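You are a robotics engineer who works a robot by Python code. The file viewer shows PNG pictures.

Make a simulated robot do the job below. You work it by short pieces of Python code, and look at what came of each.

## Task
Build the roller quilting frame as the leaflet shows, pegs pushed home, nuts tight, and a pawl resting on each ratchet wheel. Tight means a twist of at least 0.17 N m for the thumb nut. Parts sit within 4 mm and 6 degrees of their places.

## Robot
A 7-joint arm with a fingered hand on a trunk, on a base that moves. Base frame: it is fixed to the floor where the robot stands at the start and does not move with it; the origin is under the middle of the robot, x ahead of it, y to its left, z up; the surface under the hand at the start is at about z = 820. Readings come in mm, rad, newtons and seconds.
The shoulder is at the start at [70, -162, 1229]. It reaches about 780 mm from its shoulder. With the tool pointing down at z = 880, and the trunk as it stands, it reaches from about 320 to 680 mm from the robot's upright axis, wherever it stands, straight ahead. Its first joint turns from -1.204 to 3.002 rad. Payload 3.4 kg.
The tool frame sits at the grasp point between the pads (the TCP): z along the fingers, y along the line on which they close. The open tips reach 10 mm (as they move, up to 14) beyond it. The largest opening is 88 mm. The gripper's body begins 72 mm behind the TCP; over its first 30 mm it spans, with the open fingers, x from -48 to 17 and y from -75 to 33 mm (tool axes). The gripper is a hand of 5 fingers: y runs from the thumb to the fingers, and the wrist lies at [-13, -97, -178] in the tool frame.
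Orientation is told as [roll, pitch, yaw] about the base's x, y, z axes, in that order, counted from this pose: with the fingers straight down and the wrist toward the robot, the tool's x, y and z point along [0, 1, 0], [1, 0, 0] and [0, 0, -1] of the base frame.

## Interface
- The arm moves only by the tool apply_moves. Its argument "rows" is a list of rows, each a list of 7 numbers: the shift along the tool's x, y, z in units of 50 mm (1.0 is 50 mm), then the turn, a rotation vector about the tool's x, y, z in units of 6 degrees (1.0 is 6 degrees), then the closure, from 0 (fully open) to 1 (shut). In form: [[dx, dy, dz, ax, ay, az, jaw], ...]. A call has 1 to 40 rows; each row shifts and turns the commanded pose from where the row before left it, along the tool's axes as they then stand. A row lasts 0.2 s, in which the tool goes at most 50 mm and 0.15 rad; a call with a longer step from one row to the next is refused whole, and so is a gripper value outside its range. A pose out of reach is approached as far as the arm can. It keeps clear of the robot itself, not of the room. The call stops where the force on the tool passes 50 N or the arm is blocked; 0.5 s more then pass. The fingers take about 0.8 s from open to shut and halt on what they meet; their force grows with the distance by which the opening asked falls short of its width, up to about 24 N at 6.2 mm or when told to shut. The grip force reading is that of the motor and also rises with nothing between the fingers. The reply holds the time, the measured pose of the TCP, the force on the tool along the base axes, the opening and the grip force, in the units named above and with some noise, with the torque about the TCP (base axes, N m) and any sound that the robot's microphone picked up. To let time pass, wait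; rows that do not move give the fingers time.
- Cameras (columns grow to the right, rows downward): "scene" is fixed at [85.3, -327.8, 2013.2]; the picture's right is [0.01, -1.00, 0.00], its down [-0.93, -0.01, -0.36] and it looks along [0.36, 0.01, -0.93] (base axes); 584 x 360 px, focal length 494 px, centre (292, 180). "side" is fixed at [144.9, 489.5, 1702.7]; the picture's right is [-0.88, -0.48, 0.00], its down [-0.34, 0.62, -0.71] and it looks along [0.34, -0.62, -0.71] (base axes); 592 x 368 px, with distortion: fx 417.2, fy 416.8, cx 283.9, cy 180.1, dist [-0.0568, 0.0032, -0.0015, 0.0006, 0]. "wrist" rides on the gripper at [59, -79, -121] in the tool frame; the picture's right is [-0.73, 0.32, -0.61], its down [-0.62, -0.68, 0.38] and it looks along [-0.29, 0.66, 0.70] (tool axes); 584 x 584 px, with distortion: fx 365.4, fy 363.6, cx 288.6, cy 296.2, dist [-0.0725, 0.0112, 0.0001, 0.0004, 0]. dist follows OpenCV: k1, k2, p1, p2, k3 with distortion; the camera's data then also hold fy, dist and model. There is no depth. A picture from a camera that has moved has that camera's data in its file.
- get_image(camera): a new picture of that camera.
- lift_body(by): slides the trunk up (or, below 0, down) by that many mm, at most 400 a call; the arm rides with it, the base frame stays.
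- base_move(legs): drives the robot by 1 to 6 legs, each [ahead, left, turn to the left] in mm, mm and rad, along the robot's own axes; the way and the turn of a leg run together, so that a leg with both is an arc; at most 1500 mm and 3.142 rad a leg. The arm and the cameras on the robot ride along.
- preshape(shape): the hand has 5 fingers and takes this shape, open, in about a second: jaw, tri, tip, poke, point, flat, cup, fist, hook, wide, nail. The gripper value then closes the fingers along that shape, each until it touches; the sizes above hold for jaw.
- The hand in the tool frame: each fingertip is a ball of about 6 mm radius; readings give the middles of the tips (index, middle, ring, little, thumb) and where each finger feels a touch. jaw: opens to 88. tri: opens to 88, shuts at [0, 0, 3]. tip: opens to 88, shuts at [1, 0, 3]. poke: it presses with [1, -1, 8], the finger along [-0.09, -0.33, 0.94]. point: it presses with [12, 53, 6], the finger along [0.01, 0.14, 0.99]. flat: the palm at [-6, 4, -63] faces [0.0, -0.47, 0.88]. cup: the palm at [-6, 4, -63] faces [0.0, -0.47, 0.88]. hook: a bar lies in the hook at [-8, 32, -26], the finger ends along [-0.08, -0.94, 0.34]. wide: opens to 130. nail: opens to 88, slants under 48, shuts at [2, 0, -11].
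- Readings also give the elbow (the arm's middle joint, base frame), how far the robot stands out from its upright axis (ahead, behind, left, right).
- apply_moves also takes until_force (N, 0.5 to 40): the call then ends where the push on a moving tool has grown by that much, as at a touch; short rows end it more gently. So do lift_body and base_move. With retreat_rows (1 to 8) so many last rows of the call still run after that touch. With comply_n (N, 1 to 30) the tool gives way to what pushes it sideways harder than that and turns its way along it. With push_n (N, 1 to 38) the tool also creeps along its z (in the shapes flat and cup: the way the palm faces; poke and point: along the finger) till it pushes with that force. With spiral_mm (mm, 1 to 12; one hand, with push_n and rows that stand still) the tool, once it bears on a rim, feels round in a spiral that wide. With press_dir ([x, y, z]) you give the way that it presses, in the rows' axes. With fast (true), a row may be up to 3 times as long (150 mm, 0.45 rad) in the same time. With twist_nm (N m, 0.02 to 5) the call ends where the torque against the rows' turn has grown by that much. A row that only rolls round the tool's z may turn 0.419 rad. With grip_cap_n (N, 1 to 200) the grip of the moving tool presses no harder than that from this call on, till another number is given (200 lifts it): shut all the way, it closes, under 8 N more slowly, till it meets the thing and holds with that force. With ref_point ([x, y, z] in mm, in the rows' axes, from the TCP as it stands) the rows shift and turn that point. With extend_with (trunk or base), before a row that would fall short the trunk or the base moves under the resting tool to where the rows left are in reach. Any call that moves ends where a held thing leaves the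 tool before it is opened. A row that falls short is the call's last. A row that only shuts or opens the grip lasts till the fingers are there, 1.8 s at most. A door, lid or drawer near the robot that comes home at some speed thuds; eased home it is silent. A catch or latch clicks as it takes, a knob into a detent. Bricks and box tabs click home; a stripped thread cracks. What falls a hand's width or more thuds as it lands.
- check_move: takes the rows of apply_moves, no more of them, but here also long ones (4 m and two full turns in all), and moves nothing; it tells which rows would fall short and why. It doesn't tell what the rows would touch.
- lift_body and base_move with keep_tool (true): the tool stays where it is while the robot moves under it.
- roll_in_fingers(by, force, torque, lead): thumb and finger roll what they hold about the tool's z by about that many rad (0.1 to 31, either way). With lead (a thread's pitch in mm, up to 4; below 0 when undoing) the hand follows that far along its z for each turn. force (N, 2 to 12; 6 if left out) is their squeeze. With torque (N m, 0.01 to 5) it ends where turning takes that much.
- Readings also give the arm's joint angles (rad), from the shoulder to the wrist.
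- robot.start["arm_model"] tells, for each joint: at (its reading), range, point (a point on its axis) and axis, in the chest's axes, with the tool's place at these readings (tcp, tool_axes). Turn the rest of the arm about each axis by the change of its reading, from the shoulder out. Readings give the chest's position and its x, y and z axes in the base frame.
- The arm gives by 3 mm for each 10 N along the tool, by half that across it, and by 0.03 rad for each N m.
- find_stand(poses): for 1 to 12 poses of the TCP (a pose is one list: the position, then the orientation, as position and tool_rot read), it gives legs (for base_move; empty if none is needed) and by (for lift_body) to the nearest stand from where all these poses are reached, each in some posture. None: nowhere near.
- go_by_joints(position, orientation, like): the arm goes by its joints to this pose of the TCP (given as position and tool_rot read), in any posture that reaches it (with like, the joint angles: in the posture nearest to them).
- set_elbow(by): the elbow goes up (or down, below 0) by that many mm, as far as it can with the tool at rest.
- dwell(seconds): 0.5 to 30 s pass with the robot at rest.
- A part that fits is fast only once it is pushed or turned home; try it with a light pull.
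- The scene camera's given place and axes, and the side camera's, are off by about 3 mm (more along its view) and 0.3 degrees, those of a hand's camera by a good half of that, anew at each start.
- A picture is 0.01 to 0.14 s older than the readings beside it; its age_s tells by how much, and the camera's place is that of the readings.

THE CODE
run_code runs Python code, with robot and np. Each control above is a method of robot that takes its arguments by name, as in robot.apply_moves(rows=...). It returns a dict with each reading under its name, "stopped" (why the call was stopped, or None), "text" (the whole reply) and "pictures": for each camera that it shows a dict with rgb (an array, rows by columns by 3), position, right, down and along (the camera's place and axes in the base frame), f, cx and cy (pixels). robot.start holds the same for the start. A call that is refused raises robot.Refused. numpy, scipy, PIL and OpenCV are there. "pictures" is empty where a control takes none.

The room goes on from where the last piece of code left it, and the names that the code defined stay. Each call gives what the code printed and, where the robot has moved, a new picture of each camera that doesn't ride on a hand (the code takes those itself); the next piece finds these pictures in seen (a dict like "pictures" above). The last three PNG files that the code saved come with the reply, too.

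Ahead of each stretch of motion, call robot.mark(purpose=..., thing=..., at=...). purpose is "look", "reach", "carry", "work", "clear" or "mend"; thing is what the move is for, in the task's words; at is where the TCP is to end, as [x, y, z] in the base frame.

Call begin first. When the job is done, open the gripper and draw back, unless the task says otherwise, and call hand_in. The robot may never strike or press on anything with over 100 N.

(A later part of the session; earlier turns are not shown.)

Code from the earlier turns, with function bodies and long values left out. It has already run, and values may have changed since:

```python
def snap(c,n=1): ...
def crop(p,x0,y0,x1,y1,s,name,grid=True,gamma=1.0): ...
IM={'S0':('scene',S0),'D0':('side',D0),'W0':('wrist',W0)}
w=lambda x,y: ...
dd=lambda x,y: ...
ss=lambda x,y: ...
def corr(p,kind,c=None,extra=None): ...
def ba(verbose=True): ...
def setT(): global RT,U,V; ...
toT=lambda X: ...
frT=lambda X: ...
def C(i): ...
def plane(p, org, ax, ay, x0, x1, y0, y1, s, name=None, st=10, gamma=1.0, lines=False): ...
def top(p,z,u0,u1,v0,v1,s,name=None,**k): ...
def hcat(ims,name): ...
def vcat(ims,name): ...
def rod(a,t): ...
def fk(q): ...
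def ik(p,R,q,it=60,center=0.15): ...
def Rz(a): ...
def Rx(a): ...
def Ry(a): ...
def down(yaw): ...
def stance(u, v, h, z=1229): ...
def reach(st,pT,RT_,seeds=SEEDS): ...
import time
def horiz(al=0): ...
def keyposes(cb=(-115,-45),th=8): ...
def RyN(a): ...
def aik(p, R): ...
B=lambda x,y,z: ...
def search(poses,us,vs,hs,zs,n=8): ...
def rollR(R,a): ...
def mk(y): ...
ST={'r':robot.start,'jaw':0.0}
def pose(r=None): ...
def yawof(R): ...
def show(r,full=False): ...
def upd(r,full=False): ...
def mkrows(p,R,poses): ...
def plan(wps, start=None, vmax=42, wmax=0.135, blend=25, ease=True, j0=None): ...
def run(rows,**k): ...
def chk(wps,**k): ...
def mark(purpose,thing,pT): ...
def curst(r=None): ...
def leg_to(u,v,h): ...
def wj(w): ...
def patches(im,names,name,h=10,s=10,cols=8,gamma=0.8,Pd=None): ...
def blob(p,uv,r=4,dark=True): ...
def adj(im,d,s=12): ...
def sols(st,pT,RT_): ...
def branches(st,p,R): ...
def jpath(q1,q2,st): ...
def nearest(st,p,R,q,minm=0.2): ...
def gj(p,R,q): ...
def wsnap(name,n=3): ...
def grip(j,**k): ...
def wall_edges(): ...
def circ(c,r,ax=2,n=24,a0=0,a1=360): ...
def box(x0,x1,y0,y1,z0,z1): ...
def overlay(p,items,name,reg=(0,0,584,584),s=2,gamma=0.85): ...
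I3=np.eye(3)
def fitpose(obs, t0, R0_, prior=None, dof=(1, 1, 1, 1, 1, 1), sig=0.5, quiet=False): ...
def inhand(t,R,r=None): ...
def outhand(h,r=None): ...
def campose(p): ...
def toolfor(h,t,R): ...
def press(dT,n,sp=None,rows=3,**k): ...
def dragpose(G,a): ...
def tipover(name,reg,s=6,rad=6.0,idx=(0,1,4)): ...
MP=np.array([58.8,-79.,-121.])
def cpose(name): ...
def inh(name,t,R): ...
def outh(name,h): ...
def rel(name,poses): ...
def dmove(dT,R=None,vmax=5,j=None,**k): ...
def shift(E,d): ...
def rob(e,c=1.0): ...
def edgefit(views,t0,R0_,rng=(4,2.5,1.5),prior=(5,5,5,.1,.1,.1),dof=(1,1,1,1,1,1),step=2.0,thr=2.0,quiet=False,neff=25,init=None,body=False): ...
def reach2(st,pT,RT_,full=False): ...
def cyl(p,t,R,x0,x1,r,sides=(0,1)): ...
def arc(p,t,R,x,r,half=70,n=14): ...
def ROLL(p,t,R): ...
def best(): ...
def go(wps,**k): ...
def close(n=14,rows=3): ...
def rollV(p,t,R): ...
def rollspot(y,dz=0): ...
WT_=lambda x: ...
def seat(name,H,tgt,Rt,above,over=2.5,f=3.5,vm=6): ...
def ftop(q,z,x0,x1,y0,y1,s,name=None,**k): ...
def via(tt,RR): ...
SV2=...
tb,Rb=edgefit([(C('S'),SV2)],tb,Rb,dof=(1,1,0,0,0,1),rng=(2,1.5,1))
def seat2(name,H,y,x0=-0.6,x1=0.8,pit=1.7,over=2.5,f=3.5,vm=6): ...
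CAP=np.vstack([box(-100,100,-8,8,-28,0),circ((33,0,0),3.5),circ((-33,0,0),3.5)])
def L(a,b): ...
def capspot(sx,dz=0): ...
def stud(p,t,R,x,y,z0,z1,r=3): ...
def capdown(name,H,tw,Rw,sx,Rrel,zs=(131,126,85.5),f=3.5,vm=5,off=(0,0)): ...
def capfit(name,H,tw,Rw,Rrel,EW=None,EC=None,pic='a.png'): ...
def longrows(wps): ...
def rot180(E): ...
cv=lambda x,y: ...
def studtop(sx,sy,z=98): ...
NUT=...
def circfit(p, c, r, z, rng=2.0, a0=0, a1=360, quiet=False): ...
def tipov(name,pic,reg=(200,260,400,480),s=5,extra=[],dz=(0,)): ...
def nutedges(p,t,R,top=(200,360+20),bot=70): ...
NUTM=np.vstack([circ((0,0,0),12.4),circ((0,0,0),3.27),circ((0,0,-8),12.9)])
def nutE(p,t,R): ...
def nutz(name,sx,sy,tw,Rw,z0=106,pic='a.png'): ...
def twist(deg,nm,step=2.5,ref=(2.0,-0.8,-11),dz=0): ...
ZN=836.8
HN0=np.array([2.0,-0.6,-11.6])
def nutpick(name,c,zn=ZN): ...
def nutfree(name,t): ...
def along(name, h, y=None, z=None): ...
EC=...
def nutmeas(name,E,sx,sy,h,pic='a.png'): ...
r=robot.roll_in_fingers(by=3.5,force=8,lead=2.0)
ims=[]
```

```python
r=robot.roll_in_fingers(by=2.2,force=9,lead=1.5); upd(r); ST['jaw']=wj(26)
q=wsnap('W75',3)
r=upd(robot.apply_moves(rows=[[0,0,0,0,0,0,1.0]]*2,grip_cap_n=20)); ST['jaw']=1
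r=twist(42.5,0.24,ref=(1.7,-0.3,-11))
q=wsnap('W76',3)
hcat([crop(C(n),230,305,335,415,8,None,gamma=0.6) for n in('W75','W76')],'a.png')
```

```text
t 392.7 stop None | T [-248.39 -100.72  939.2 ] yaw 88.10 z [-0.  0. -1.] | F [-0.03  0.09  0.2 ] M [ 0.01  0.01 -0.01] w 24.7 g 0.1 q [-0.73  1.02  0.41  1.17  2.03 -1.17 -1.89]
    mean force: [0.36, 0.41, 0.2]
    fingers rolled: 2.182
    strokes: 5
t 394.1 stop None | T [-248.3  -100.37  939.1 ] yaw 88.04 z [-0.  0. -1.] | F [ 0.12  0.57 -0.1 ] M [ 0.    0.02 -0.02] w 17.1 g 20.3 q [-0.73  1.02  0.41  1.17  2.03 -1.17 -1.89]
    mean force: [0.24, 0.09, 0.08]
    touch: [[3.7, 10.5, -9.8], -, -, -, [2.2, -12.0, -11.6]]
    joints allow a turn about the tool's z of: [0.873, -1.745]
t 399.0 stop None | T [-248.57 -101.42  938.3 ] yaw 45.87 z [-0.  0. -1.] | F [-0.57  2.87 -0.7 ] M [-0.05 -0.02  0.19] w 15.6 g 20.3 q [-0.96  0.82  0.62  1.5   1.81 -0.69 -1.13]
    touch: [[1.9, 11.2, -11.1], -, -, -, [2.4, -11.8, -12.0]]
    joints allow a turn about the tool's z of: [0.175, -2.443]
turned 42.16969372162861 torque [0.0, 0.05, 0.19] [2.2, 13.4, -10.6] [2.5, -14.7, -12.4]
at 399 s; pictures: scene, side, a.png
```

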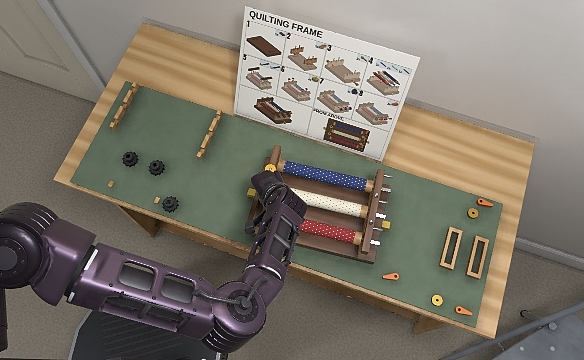

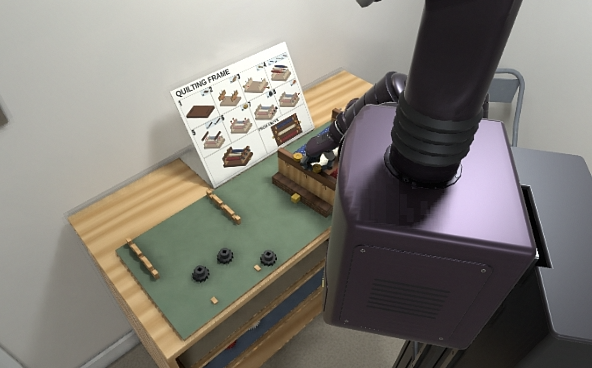

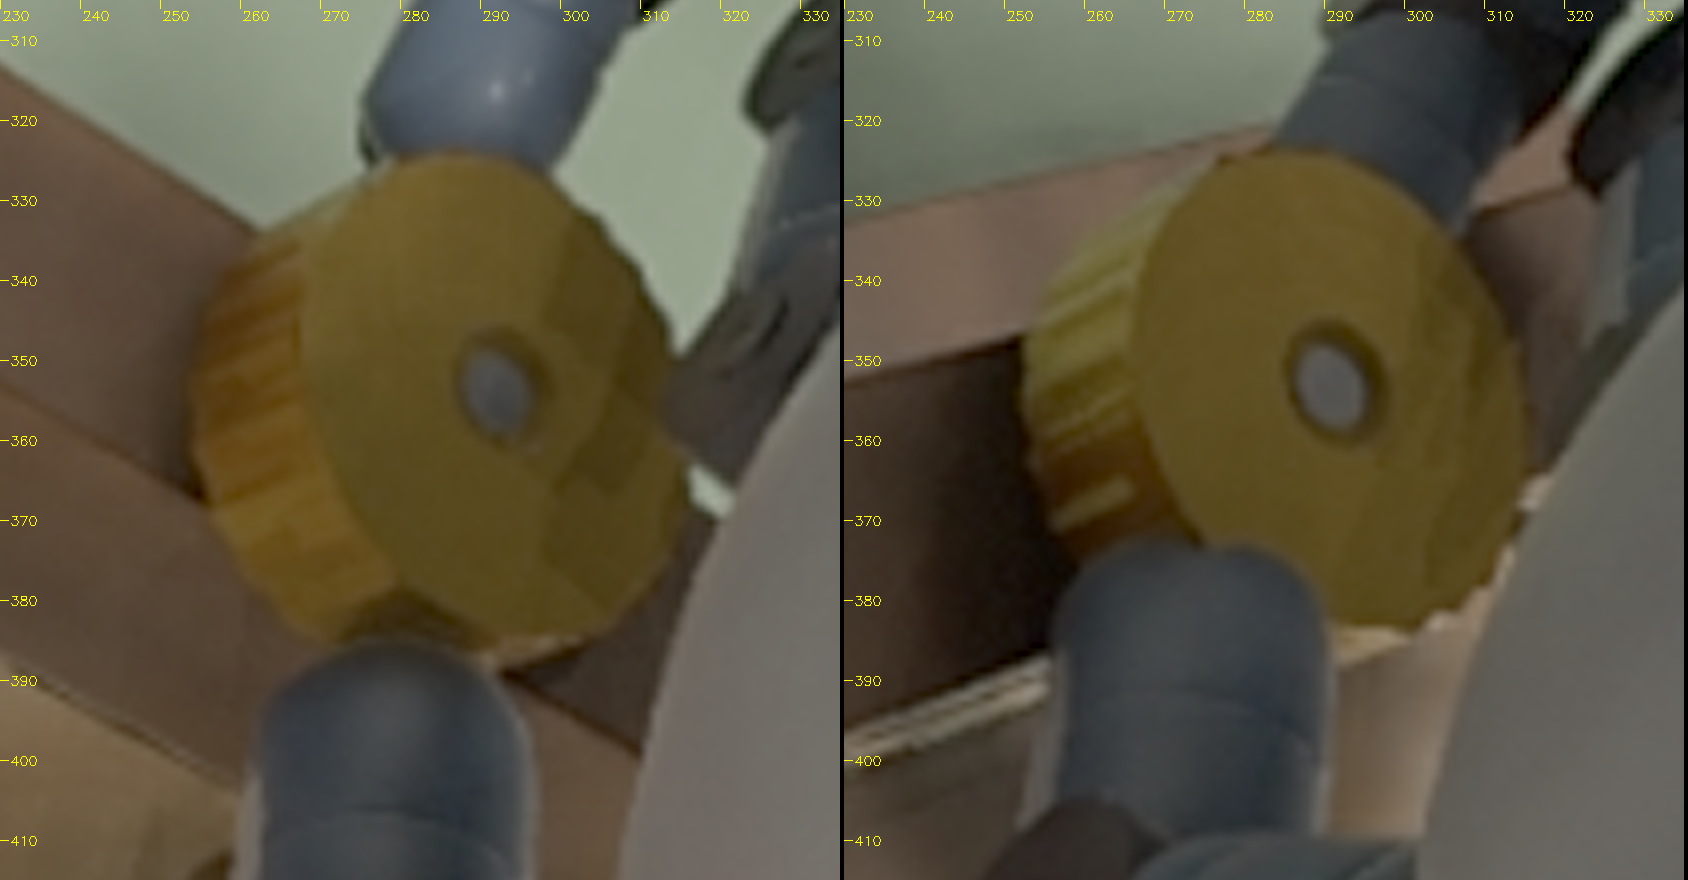

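```python
r=twist(10,0.07,step=2.0,ref=(2.2,-0.3,-11))
print(r['text'])
```

```text
t 400.4 stop None | T [-248.38 -101.04  937.6 ] yaw 36.08 z [-0.01  0.   -1.  ] | F [ 0.16 -0.16  0.3 ] M [-0.02 -0.02  0.24] w 16.5 g 19.9 q [-0.92  0.73  0.66  1.56  1.59 -0.67 -0.87]
    touch: [[2.0, 10.5, -11.0], -, -, -, [3.6, -12.3, -11.7]]
    joints allow a turn about the tool's z of: [4.363, -2.618]
turned 9.797578296737079 torque [-0.01, 0.02, 0.24] [3.0, 13.5, -10.8] [3.0, -15.5, -12.2]
time: 400.4
position: [449.6, -258.1, 937.6]
tool_rot: [0.006, -0.007, 0.297]
wrist_force: [-0.2, -0.1, 0.3]
wrist_torque: [-0.01, 0.02, 0.24]
width: 16.5
grip_force: 19.9
shape: nail
fingertips: [[3.0, 13.5, -10.8], [-7.0, -2.3, -48.6], [-21.2, -3.9, -54.9], [-31.3, -4.8, -60.0], [3.0, -15.5, -12.2]]
touch: [[2.0, 10.5, -11.0], -, -, -, [3.6, -12.3, -11.7]]
joint angles: [-0.918, 0.73, 0.661, 1.564, 1.588, -0.672, -0.873]
elbow: [136.2, -216.3, 1229.1]
joints allow a turn about the tool's z of: [4.363, -2.618]
trunk travel left (down, up): [-865.0, 75.0]
robot x, y, heading: [114.5, 175.6, 0.287]
stands out: [261.0, 261.0, 261.0, 577.0]
chest position: [118.5, 172.0, 1379.7]
chest axes: [[0.9608, 0.2771, 0.0009], [-0.2771, 0.9608, 0.0028], [-0.0001, -0.003, 1.0]]
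at 400 s; pictures: scene, side
```

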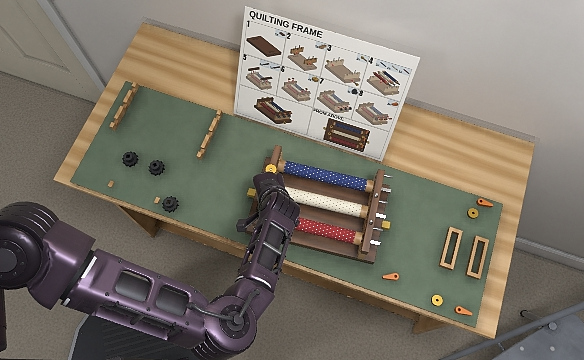

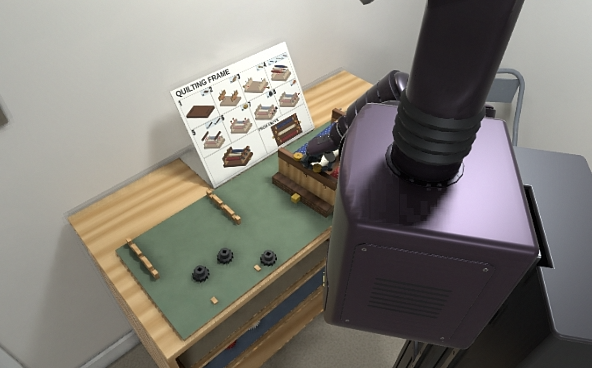

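```python
def Rside(roll,dip=0): return Rb@horiz(dip)@Rz(roll)
print(Rside(25)[:,1])
G={}
G['nutC']=[(np.array([204.8,-171.3,826.]),down(y)) for y in(-40,0,40)]
G['nutD']=[(np.array([237,66.5,826.]),down(y)) for y in(-60,-30,0)]
G['stF']=[(studtop(1,-1,95),down(y)) for y in(75,-75)]
G['stB']=[(studtop(1,1,95),down(y)) for y in(75,-75)]
G['pw1']=[(np.array([86,-156,841.]),down(-70))]
G['pw2']=[(np.array([271,-174,841.]),down(90))]
G['pw3']=[(np.array([260,103,841.]),down(90))]
for y in(-66,66):
    G['wp%d'%y]=[(tb+Rb@[165,y,51],Rside(a)) for a in(10,25,40)]
    G['pp%d'%y]=[(tb+Rb@[160,y+12,83],Rside(a)) for a in(15,35)]
G['wh1']=[(np.array([-632,-92,848.]),down(y)) for y in(18,48,78)]
G['wh3']=[(np.array([-480,-168,848.]),down(y)) for y in(18,48,78)]
t0=time.time(); out=[]
ZS_=(1080,1150,1229,1300,1380,1440)
for u in(-250,-200,-150,-100,-50,0):
  for v in(-520,-560):
    for h in(0,19,35,50):
        row=[]
        for k,alts in G.items():
            m=max((reach2(stance(u,v,h,z),p,R),z) for z in ZS_ for p,R in alts); row.append(m)
        out.append((min(a for a,_ in row),u,v,h,row))
  if time.time()-t0>200: break
out.sort(key=lambda a:-a[0]); print(list(G))
for o in out[:14]: print(round(o[0],2),o[1:4],' '.join('%.2f@%d'%a for a in o[4]))
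print(time.time()-t0)
```

```text
[-0.09  0.9  -0.42]
['nutC', 'nutD', 'stF', 'stB', 'pw1', 'pw2', 'pw3', 'wp-66', 'pp-66', 'wp66', 'pp66', 'wh1', 'wh3']
-9 (-250, -520, 0) 1.06@1300 0.72@1150 0.68@1380 0.56@1300 0.41@1440 -0.19@1150 -9.00@1440 0.33@1150 0.33@1150 0.21@1080 0.25@1080 -0.25@1080 0.40@1150
-9 (-250, -520, 19) 0.72@1380 0.80@1150 0.70@1380 0.59@1300 0.48@1440 -0.26@1150 -9.00@1440 0.22@1150 0.23@1229 0.21@1080 0.22@1080 0.31@1080 0.70@1300
-9 (-250, -520, 35) 0.62@1380 0.64@1229 0.50@1440 0.55@1440 0.50@1440 -5.00@1080 -9.00@1440 0.12@1229 0.12@1229 0.09@1080 0.11@1150 0.69@1150 0.88@1380
-9 (-250, -520, 50) 0.65@1380 0.46@1229 0.31@1440 0.42@1440 0.53@1440 -9.00@1440 -9.00@1440 -0.05@1229 -0.03@1229 -0.08@1150 -0.04@1150 0.88@1300 1.02@1440
-9 (-250, -560, 0) 1.15@1300 0.51@1080 0.61@1300 0.47@1300 0.45@1440 -0.40@1080 -9.00@1440 0.29@1150 0.32@1150 0.09@1080 0.12@1080 -9.00@1440 0.40@1080
-9 (-250, -560, 19) 0.80@1380 0.67@1080 0.65@1380 0.52@1300 0.49@1440 -0.54@1080 -9.00@1440 0.22@1150 0.25@1150 0.12@1080 0.14@1080 0.27@1080 0.71@1300
-9 (-250, -560, 35) 0.70@1380 0.58@1150 0.58@1440 0.49@1380 0.53@1440 -9.00@1440 -9.00@1440 0.09@1150 0.11@1229 0.04@1080 0.07@1080 0.69@1080 0.92@1380
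-9 (-250, -560, 50) 0.73@1380 0.45@1150 0.37@1440 0.38@1440 0.57@1440 -9.00@1440 -9.00@1440 -0.08@1150 -0.04@1229 -0.11@1080 -0.08@1080 0.85@1300 1.01@1440
-9 (-200, -520, 0) 1.08@1380 0.77@1150 0.79@1440 0.67@1380 0.29@1440 0.08@1229 -9.00@1440 0.45@1150 0.45@1150 0.33@1150 0.38@1150 -9.00@1440 0.24@1150
-9 (-200, -520, 19) 0.78@1440 0.89@1229 0.82@1380 0.71@1300 0.36@1440 0.08@1229 -9.00@1440 0.35@1229 0.36@1229 0.34@1150 0.34@1150 0.07@1080 0.59@1150
-9 (-200, -520, 35) 0.64@1440 0.68@1229 0.54@1440 0.65@1440 0.40@1440 -0.07@1229 -9.00@1440 0.21@1229 0.23@1300 0.27@1150 0.28@1150 0.55@1080 0.76@1380
-9 (-200, -520, 50) 0.58@1440 0.54@1229 0.34@1440 0.46@1440 0.44@1440 -0.48@1150 -9.00@1440 0.08@1229 0.10@1300 0.13@1150 0.13@1150 0.82@1229 0.91@1440
-9 (-200, -560, 0) 0.98@1300 0.63@1150 0.71@1380 0.55@1380 0.31@1440 -0.05@1229 -9.00@1440 0.44@1150 0.44@1150 0.29@1080 0.30@1080 -9.00@1440 0.23@1080
-9 (-200, -560, 19) 0.82@1440 0.79@1150 0.74@1380 0.61@1380 0.37@1440 -0.04@1229 -9.00@1440 0.36@1150 0.40@1150 0.27@1150 0.28@1150 -0.04@1080 0.63@1080
11.81443166732788
at 400 s; pictures: none, as the robot has not moved
```

```python
ks=list(G)
def show_(sel,n=6):
    idx=[ks.index(k) for k in sel]
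    oo=sorted(out,key=lambda o:-min(o[4][i][0] for i in idx)); print(sel)
    for o in oo[:n]: print('  ',o[1:4],' '.join('%.2f@%d'%o[4][i] for i in idx))
show_(['nutC','nutD','stF','stB','wp-66','wp66','wh1','wh3'])
show_(['pw1','pw2','pp-66','pp66'])
for u in(-50,0,50,100):
  for v in(-515,):
    for h in(-20,0,19,35):
        f=lambda p,R:max((reach2(stance(u,v,h,z),np.array(p,float),R),z) for z in ZS_)
        print(u,h,' '.join('%.2f@%d'%f(p,R) for p,R in [([260,103,841],down(90)),([271,-174,841],down(90)),([86,-156,841],down(-70)),(tb+Rb@[160,-54,83],Rside(20)),(tb+Rb@[160,78,83],Rside(20))]))
```

```text
['nutC', 'nutD', 'stF', 'stB', 'wp-66', 'wp66', 'wh1', 'wh3']
   (-150, -520, 35) 0.63@1440 0.82@1300 0.64@1440 0.78@1440 0.36@1300 0.38@1150 0.32@1080 0.72@1300
   (-100, -560, 50) 0.56@1440 0.72@1300 0.51@1440 0.68@1440 0.32@1300 0.36@1229 0.43@1080 0.82@1300
   (-100, -520, 50) 0.49@1440 0.69@1300 0.45@1440 0.56@1440 0.30@1300 0.37@1229 0.55@1080 0.75@1380
   (-150, -560, 35) 0.72@1440 0.88@1229 0.79@1440 0.70@1380 0.35@1229 0.37@1150 0.22@1080 0.73@1300
   (-200, -560, 35) 0.73@1440 0.63@1229 0.68@1440 0.59@1380 0.25@1229 0.22@1080 0.53@1080 0.81@1300
   (-200, -520, 35) 0.64@1440 0.68@1229 0.54@1440 0.65@1440 0.21@1229 0.27@1150 0.55@1080 0.76@1380
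['pw1', 'pw2', 'pp-66', 'pp66']
   (-150, -520, 19) 0.22@1440 0.25@1300 0.48@1229 0.48@1150
   (-150, -560, 0) 0.18@1440 0.18@1229 0.57@1150 0.41@1150
   (-150, -560, 19) 0.25@1440 0.18@1229 0.51@1150 0.42@1150
   (-100, -560, 35) 0.18@1440 0.22@1300 0.51@1300 0.48@1150
   (-150, -520, 0) 0.17@1440 0.26@1300 0.61@1150 0.49@1150
   (-100, -520, 35) 0.15@1440 0.21@1380 0.43@1300 0.51@1150
-50 -20 -9.00@1440 0.44@1300 0.02@1440 0.76@1229 0.56@1229
-50 0 -9.00@1440 0.54@1300 -0.05@1440 0.72@1229 0.66@1229
-50 19 -9.00@1440 0.50@1380 -0.01@1440 0.64@1300 0.67@1229
-50 35 -9.00@1440 0.41@1380 0.02@1440 0.49@1300 0.61@1229
0 -20 -9.00@1440 0.57@1300 0.01@1440 0.84@1229 0.53@1229
0 0 -9.00@1440 0.67@1300 -0.08@1440 0.78@1300 0.75@1229
0 19 -0.09@1080 0.61@1380 -0.08@1440 0.75@1300 0.72@1229
0 35 -0.01@1150 0.49@1440 -0.07@1440 0.64@1300 0.74@1229
50 -20 -9.00@1440 0.63@1380 0.06@1440 0.84@1229 0.46@1229
50 0 -9.00@1440 0.80@1300 -0.10@1440 0.91@1300 0.79@1229
50 19 0.13@1150 0.76@1380 -0.11@1440 0.77@1300 0.79@1229
50 35 0.17@1150 0.63@1440 -0.10@1440 0.72@1300 0.85@1229
100 -20 -9.00@1440 0.70@1380 -0.21@1380 0.75@1229 0.46@1150
100 0 -0.05@1080 0.87@1380 -0.05@1440 0.89@1300 0.84@1080
100 19 0.25@1150 0.90@1380 -0.13@1440 0.79@1380 0.93@1229
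100 35 0.31@1150 0.68@1440 -0.11@1440 0.71@1380 0.84@1229
at 400 s; pictures: none, as the robot has not moved
```

```python
st=stance(-150,-530,35,1379)
for yw in(-110,-90,-70,-55,-35,-15,5,30,50,70,95):
    print(yw,' '.join('%5.2f'%reach2(st,p,down(yw)) for p in [np.array([204.8,-171.3,826.]),np.array([237,66.5,826.]),studtop(1,-1,86),studtop(1,-1,115),studtop(1,1,86),studtop(1,1,115)]))
print(leg_to(-150,-530,35), curst()[0])
IM['S']=('scene',snap('scene',6)); S=C('S')
tS,RS=edgefit([(S,SV2)],tb,Rb,rng=(2,1.2),dof=(1,1,0,0,0,1))
top(S,837,60,320,-210,130,4.5,'a.png',st=20);
```

```text
-110  0.15 -9.00 -0.09 -0.14 -0.10 -0.15
-90  0.24 -9.00  0.02 -0.02  0.10  0.05
-70  0.41 -9.00 -0.07 -0.07  0.14  0.10
-55  0.55 -9.00 -0.07 -0.16  0.11  0.11
-35  0.51 -9.00  0.05 -0.01  0.17  0.10
-15  0.52 -9.00  0.25  0.21  0.40  0.35
5  0.56 -9.00  0.45  0.36  0.65  0.56
30  0.50 -9.00  0.50  0.46  0.75  0.59
50  0.47 -9.00  0.50  0.46  0.88  0.62
70  0.39 -9.00  0.50  0.46  0.83  0.70
95  0.17 -9.00  0.64  0.47  0.55  0.54
[-207.99601628574706, -338.7580247301056, -0.0025805031559487665] [-546.78 -554.44 1379.7 ]
t [-129.31  -56.52  853.3 ] rpy [0.   0.   5.62] n 338 / 479 med 0.18 sd [0.34 0.34 0.   0.   0.   0.18]
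at 400 s; pictures: a.png
```

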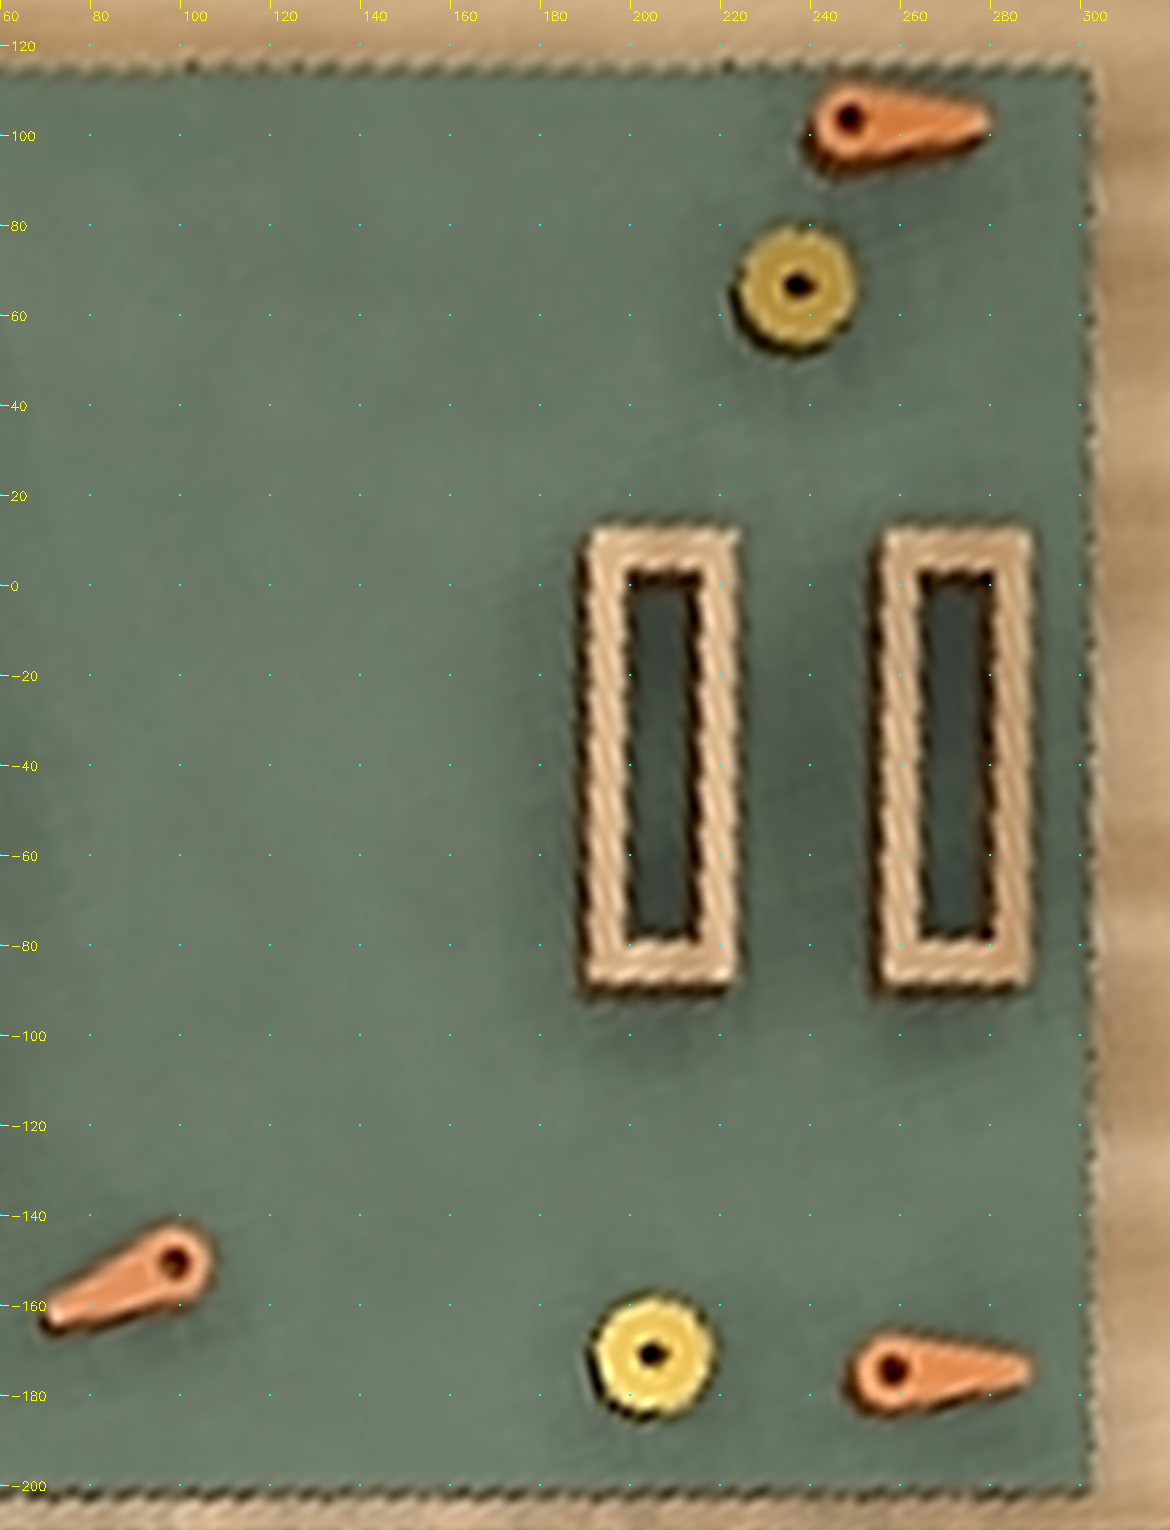

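```python
for v in(-520,-530):
  for z in(1260,1290,1320,1350):
    st=stance(-150,v,35,z)
    print(v,z,'C',' '.join('%5.2f'%reach2(st,np.array([204.8,-171.3,826.]),down(y)) for y in(0,30)),'D',' '.join('%5.2f'%reach2(st,np.array([237,66.5,826.]),down(y)) for y in(-80,-60,20,35)),
      'F',' '.join('%5.2f'%reach2(st,studtop(1,-1,zz),down(y)) for y in(90,45) for zz in(86,125)),'B',' '.join('%5.2f'%reach2(st,studtop(1,1,zz),down(y)) for y in(90,45) for zz in(86,125)))
```

```text
-520 1260 C  0.39  0.31 D  0.52  0.70  0.52 -9.00 F  0.27  0.16  0.29  0.23 B  0.37  0.30  0.40  0.34
-520 1290 C  0.45  0.35 D  0.57  0.79  0.26 -9.00 F  0.30  0.24  0.34  0.28 B  0.48  0.34  0.46  0.39
-520 1320 C  0.47  0.40 D  0.49  0.68 -9.00 -9.00 F  0.36  0.29  0.39  0.33 B  0.61  0.44  0.51  0.44
-520 1350 C  0.51  0.44 D -9.00  0.45 -9.00 -9.00 F  0.45  0.33  0.46  0.37 B  0.62  0.60  0.57  0.50
-530 1260 C  0.40  0.32 D  0.53  0.71  0.43 -9.00 F  0.27  0.19  0.32  0.26 B  0.41  0.30  0.43  0.35
-530 1290 C  0.46  0.36 D  0.58  0.76 -9.00 -9.00 F  0.30  0.27  0.37  0.31 B  0.54  0.40  0.49  0.41
-530 1320 C  0.50  0.41 D  0.37  0.60 -9.00 -9.00 F  0.40  0.29  0.40  0.35 B  0.59  0.50  0.55  0.47
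-530 1350 C  0.51  0.45 D -9.00  0.33 -9.00 -9.00 F  0.45  0.37  0.46  0.39 B  0.61  0.59  0.60  0.53
at 400 s; pictures: none, as the robot has not moved
```

```python
p0,R0c=pose()
mark('clear','thumb nut',p0+[0,0,55])
r=run([[0,0,0,0,0,0,wj(29)]])
r=go([(p0+[0,0,22],None,wj(36)),(p0+[12,-25,58],down(25),None)],vmax=30,blend=8)
Rg=down(10); g=np.r_[NUT['C'][:2],ZN]-Rg@HN0
mark('reach','thumb nut',g)
r=upd(robot.base_move(legs=[leg_to(-150,-527,35)]))
print(curst()[0])
if not r['stopped']:
    assert pose()[0][0]>120
    r=upd(robot.lift_body(by=-72)); print(curst()[0])
    r=go([(g+[-10,10,45],Rg,wj(38)),(g+[0,0,22],None,None)],vmax=35,blend=12)
q=wsnap('W77',4)
_=overlay(q,[(NUTM,np.r_[NUT['C'][:2],ZN],I3)],'a.png',s=2)
```

```text
t 401.7 stop None | T [-248.51 -100.66  938.  ] yaw 35.79 z [-0.01  0.   -1.  ] | F [ 0.13 -0.38  0.3 ] M [0.02 0.02 0.03] w 29.1 g 0.1 q [-0.92  0.73  0.66  1.57  1.58 -0.67 -0.86]
    mean force: [0.29, -0.27, -0.26]
    joints allow a turn about the tool's z of: [4.363, -2.618]
t 402.9 stop None | T [-236.75 -126.75  996.6 ] yaw 24.62 z [-0. -0. -1.] | F [-0.19  0.25 -0.6 ] M [-0.02  0.02  0.  ] w 34.9 g 0.1 q [-0.93  0.5   0.96  1.85  1.27 -0.92 -0.52]
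    joints allow a turn about the tool's z of: [1.047, -2.793]
t 405.5 stop None | T [ 158.22 -104.76  997.2 ] yaw 24.62 z [ 0. -0. -1.] | F [ 0.07 -0.82  0.1 ] M [-0.01 -0.01 -0.01] w 34.9 g 0.0 q [-0.93  0.5   0.96  1.85  1.27 -0.92 -0.52]
[-152.3  -531.03 1378.5 ]
t 407.0 stop None | T [ 160.17 -103.66  924.9 ] yaw 24.62 z [-0. -0. -1.] | F [ 0.38 -0.19  0.  ] M [ 0.01  0.01 -0.02] w 34.9 g 0.1 q [-0.93  0.5   0.96  1.85  1.27 -0.92 -0.52]
[-150.32 -532.15 1306.4 ]
t 408.4 stop None | T [ 204.83 -170.44  847.6 ] yaw 10.06 z [-0. -0. -1.] | F [ 0.23 -0.35  0.7 ] M [-0.01 -0.01  0.02] w 37.0 g 0.1 q [-0.86  0.26  0.96  1.68  1.21 -0.79 -0.65]
    joints allow a turn about the tool's z of: [4.014, -2.967]
at 408 s; pictures: scene, side, a.png
```

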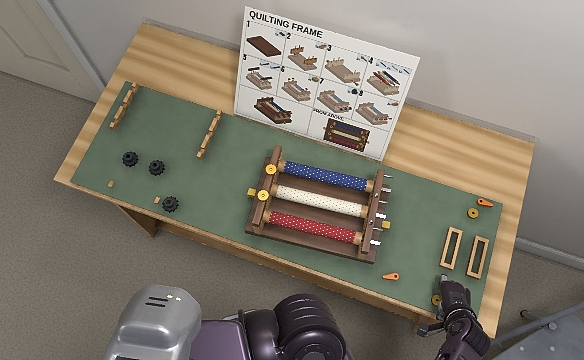

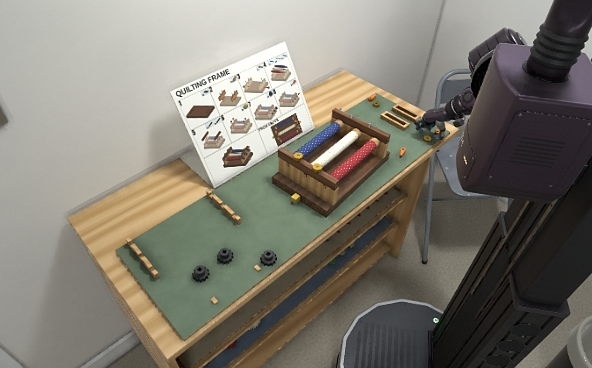

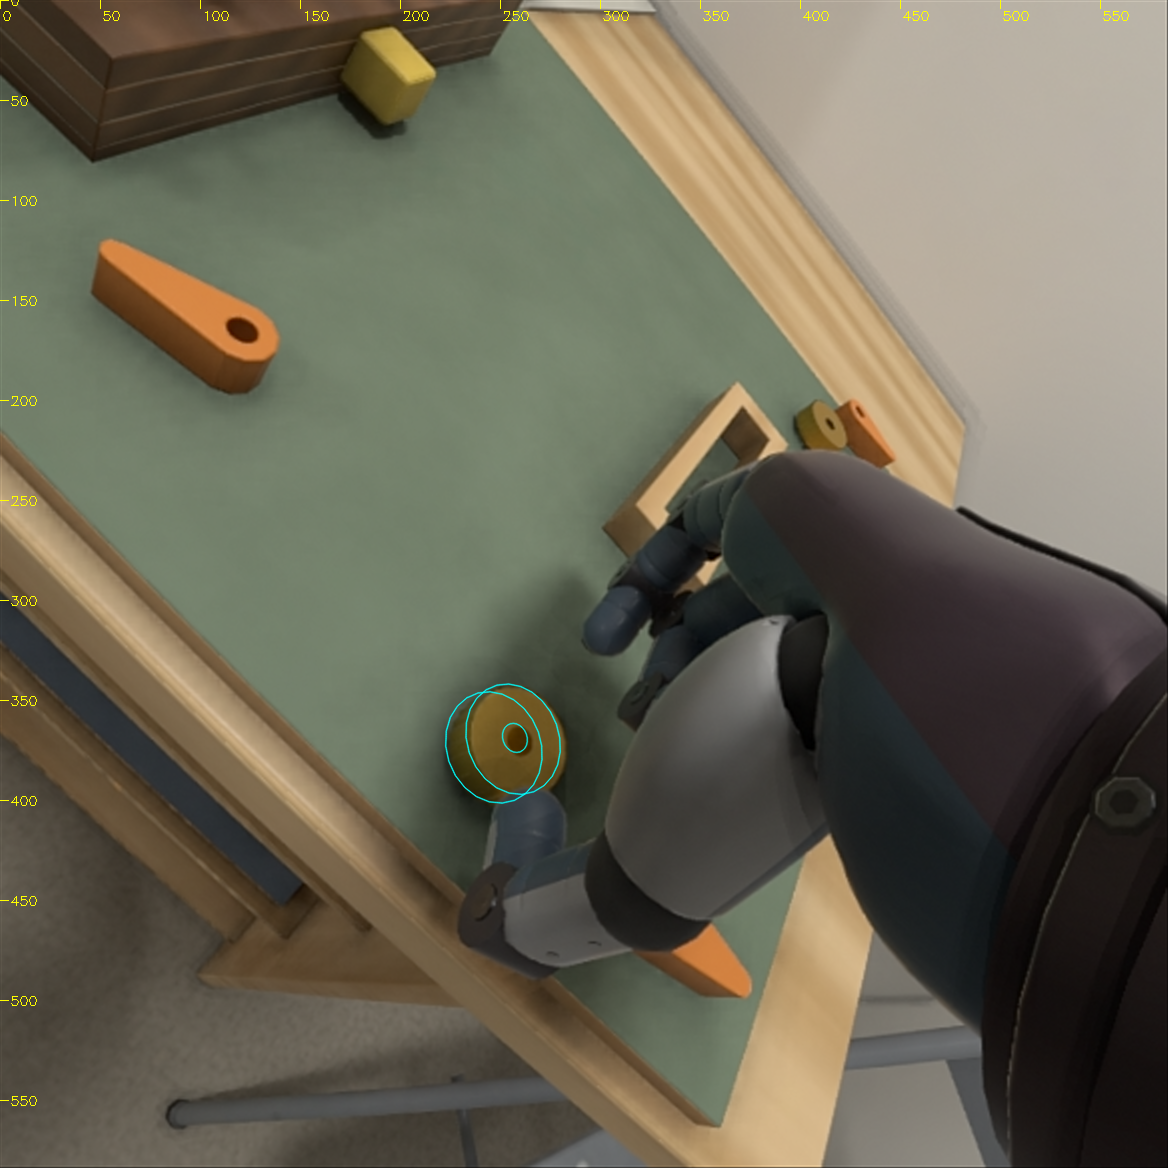

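```python
top(q,837.5,60,115,-178,-135,22,'b.png',st=5)
def nuttool(name,h):
    t,R=nutfree(name,outh(name,(np.array(h,float),I3))[0]); hh=inh(name,t,R); return MP+(hh[0]-MP)*1.025,t,R
c,_=circfit(q,NUT['C'][:2],3.27,ZN,rng=2.5); h=inh('W77',np.r_[c,ZN],I3)[0]; print(h, nuttool('W77',h)[0])
def nutpick(name,h,nm2):
    d=h-np.array([1.4,-0.2,-11.2])
    fr=[(1,0.3),(0,0.32),(0,0.24),(0,0.14)]
    rows=[[float(d[0]*a/50),float(d[1]*a/50),float(d[2]*b/50),0,0,0,wj(35)] for a,b in fr]
    r=run(rows,until_force=3)
    q=wsnap(nm2,3); h2=nuttool(nm2,(2.5,-1.5,-13.5))[0]; print('before closing',h2,r['fingertips'][0],r['fingertips'][4])
    d=np.clip(h2-np.array([1.2,0.2,-11.2]),-2.5,2.5); d[2]=np.clip(d[2],-1,1.0 if not r['stopped'] else 0)
    r=upd(robot.apply_moves(rows=[[float(d[0]/50),float(d[1]/100),float(d[2]/50),0,0,0,wj(30)]]+[[0,0,0,0,0,0,1.0]]*2,grip_cap_n=7)); ST['jaw']=1
    q=wsnap(nm2+'b',3); h3,t,R=nuttool(nm2+'b',(2.5,-1.5,-13.5)); print('held',h3,r['fingertips'][0],r['fingertips'][4])
    overlay(q,[(NUTM,t,R)],'a.png',s=6,reg=(220,280,380,440))
    return r,h3
r,h3=nutpick('W77',h,'W78')
```

```text
c [ 206.17 -171.03] r 3.23 med 0.05 72
[ 0.65 -0.49 11.15] [-0.08  0.36 12.61]
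t 409.7 stop None | T [ 209.2  -170.84  824.2 ] yaw 10.06 z [-0. -0. -1.] | F [-0.29  0.22  0.2 ] M [ 0.03 -0.02  0.  ] w 35.9 g 0.0 q [-0.82  0.26  0.93  1.6   1.23 -0.75 -0.72]
    touch: [[3.7, 21.6, -4.0], -, -, -, -]
    joints allow a turn about the tool's z of: [3.84, -2.967]
before closing [  1.15   0.18 -10.71] [0.7, 23.3, -9.6] [0.8, -23.7, -12.0]
t 411.3 stop None | T [ 207.57 -169.18  824.7 ] yaw 10.06 z [-0. -0. -1.] | F [ 0.25 -0.12  0.5 ] M [0.   0.02 0.04] w 19.3 g 7.3 q [-0.82  0.26  0.93  1.59  1.23 -0.75 -0.72]
    mean force: [-0.15, -0.23, 0.18]
    touch: [[1.3, 11.2, -11.3], -, -, -, [0.7, -11.4, -12.3]]
    joints allow a turn about the tool's z of: [3.84, -2.967]
held [  1.06   1.32 -11.88] [2.0, 15.1, -10.3] [1.3, -16.1, -11.8]
at 411 s; pictures: scene, side, b.png, a.png
```

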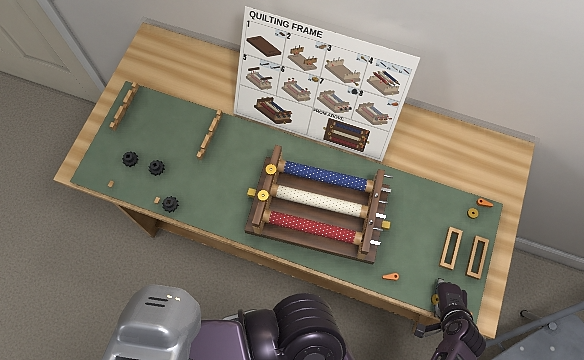

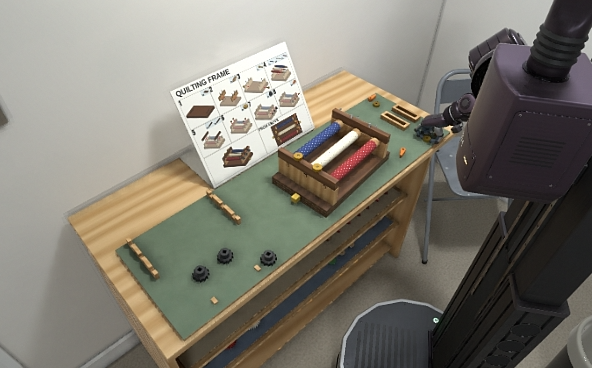

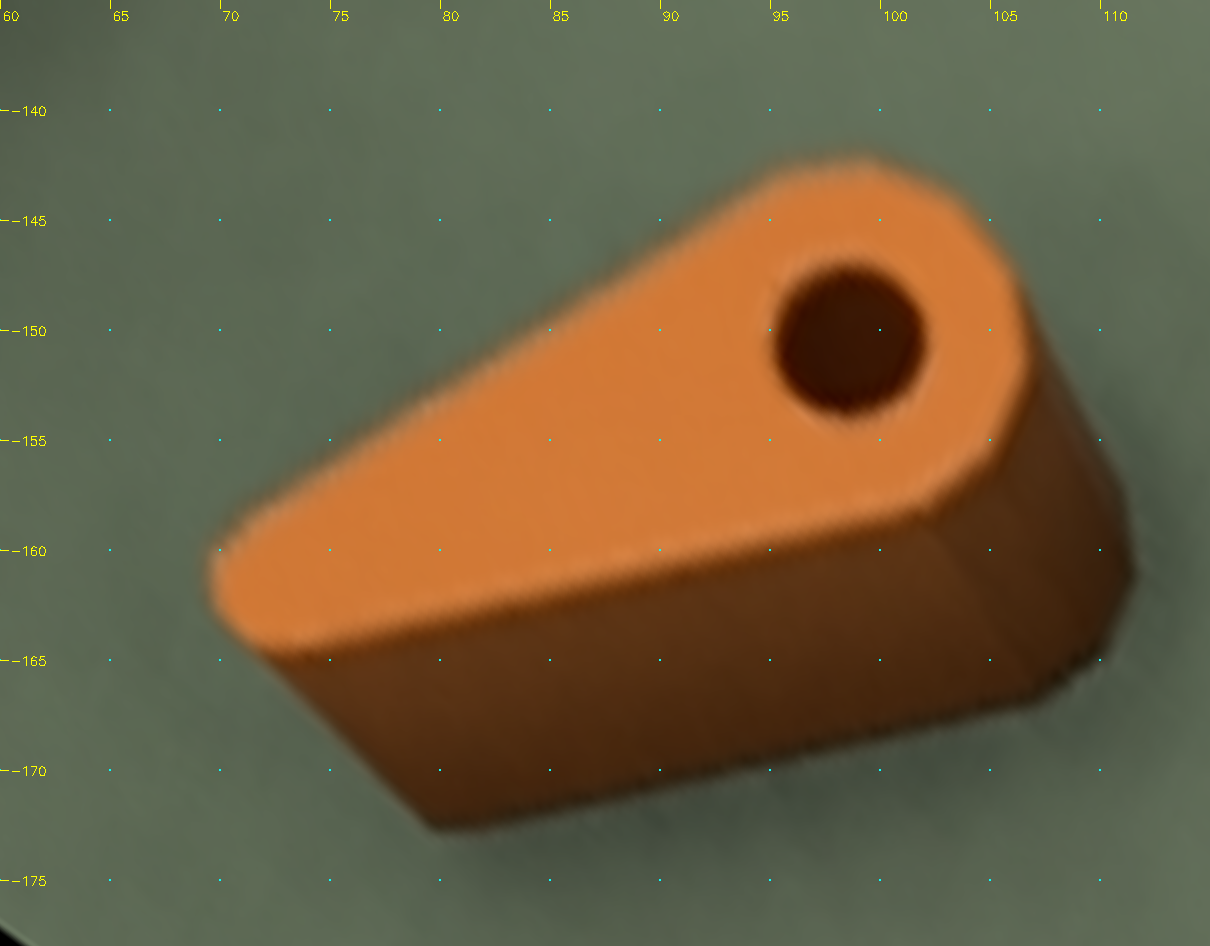

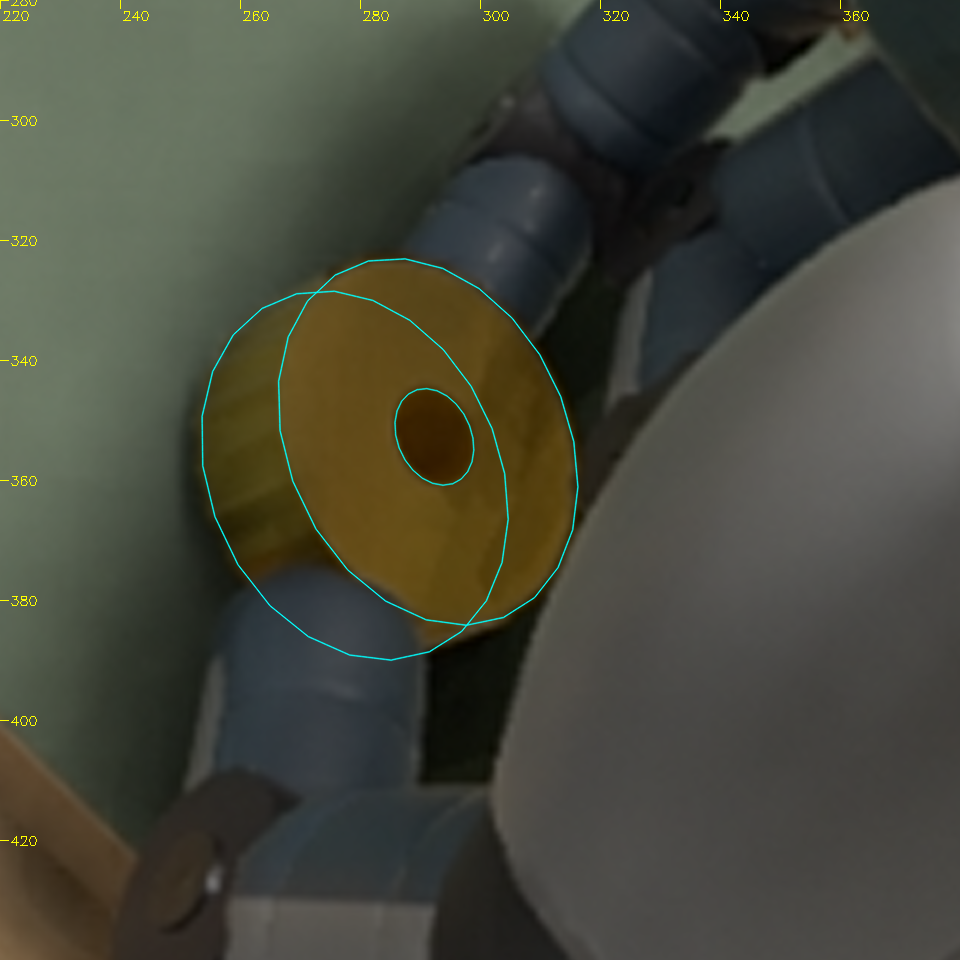

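```python
Rb=Rz(5.7); tb=np.array([-129.2,-56.5,853.3])
Rp_=down(90); stT=studtop(1,-1)
pT=stT+[0,0,20]-Rp_@h3
mark('carry','thumb nut',stT+[0,0,6]-Rp_@h3)
p0,R0c=pose()
r=go([(p0+[0,0,30],None,None),(p0+[-30,15,100],down(30),None),(pT+[55,-20,22],down(80),None),(pT+[8,-2,8],Rp_,None),(pT,None,None)],vmax=40,blend=16)
ECR=shift(EC,(250,0,0))
q=wsnap('W79',4)
h4,t,R=nuttool('W79',(2.5,-1,-14)); print(h4)
_=overlay(q,[(NUTM,t,R),(np.vstack([shift(CAP[:12]@Rz(90).T,(125,0,88))]+[stud(q,tb,Rb,125,y,88,98) for y in(-33,33)]),tb,Rb,(255,255,0))],'a.png',s=4,reg=(40,220,460,540))
```

```text
t 414.3 stop None | T [ -1.57 -76.49 960.  ] yaw 89.93 z [ 0.01  0.01 -1.  ] | F [-0.6   0.21 -0.9 ] M [0.01 0.01 0.  ] w 18.3 g 6.9 q [-0.73  0.98  0.59  1.86  1.67 -1.18 -1.16]
    touch: [[2.0, 10.7, -11.5], -, -, -, [1.0, -12.4, -10.8]]
    joints allow a turn about the tool's z of: [1.571, -0.873]
[  0.97   0.97 -11.54]
at 414 s; pictures: scene, side, a.png
```

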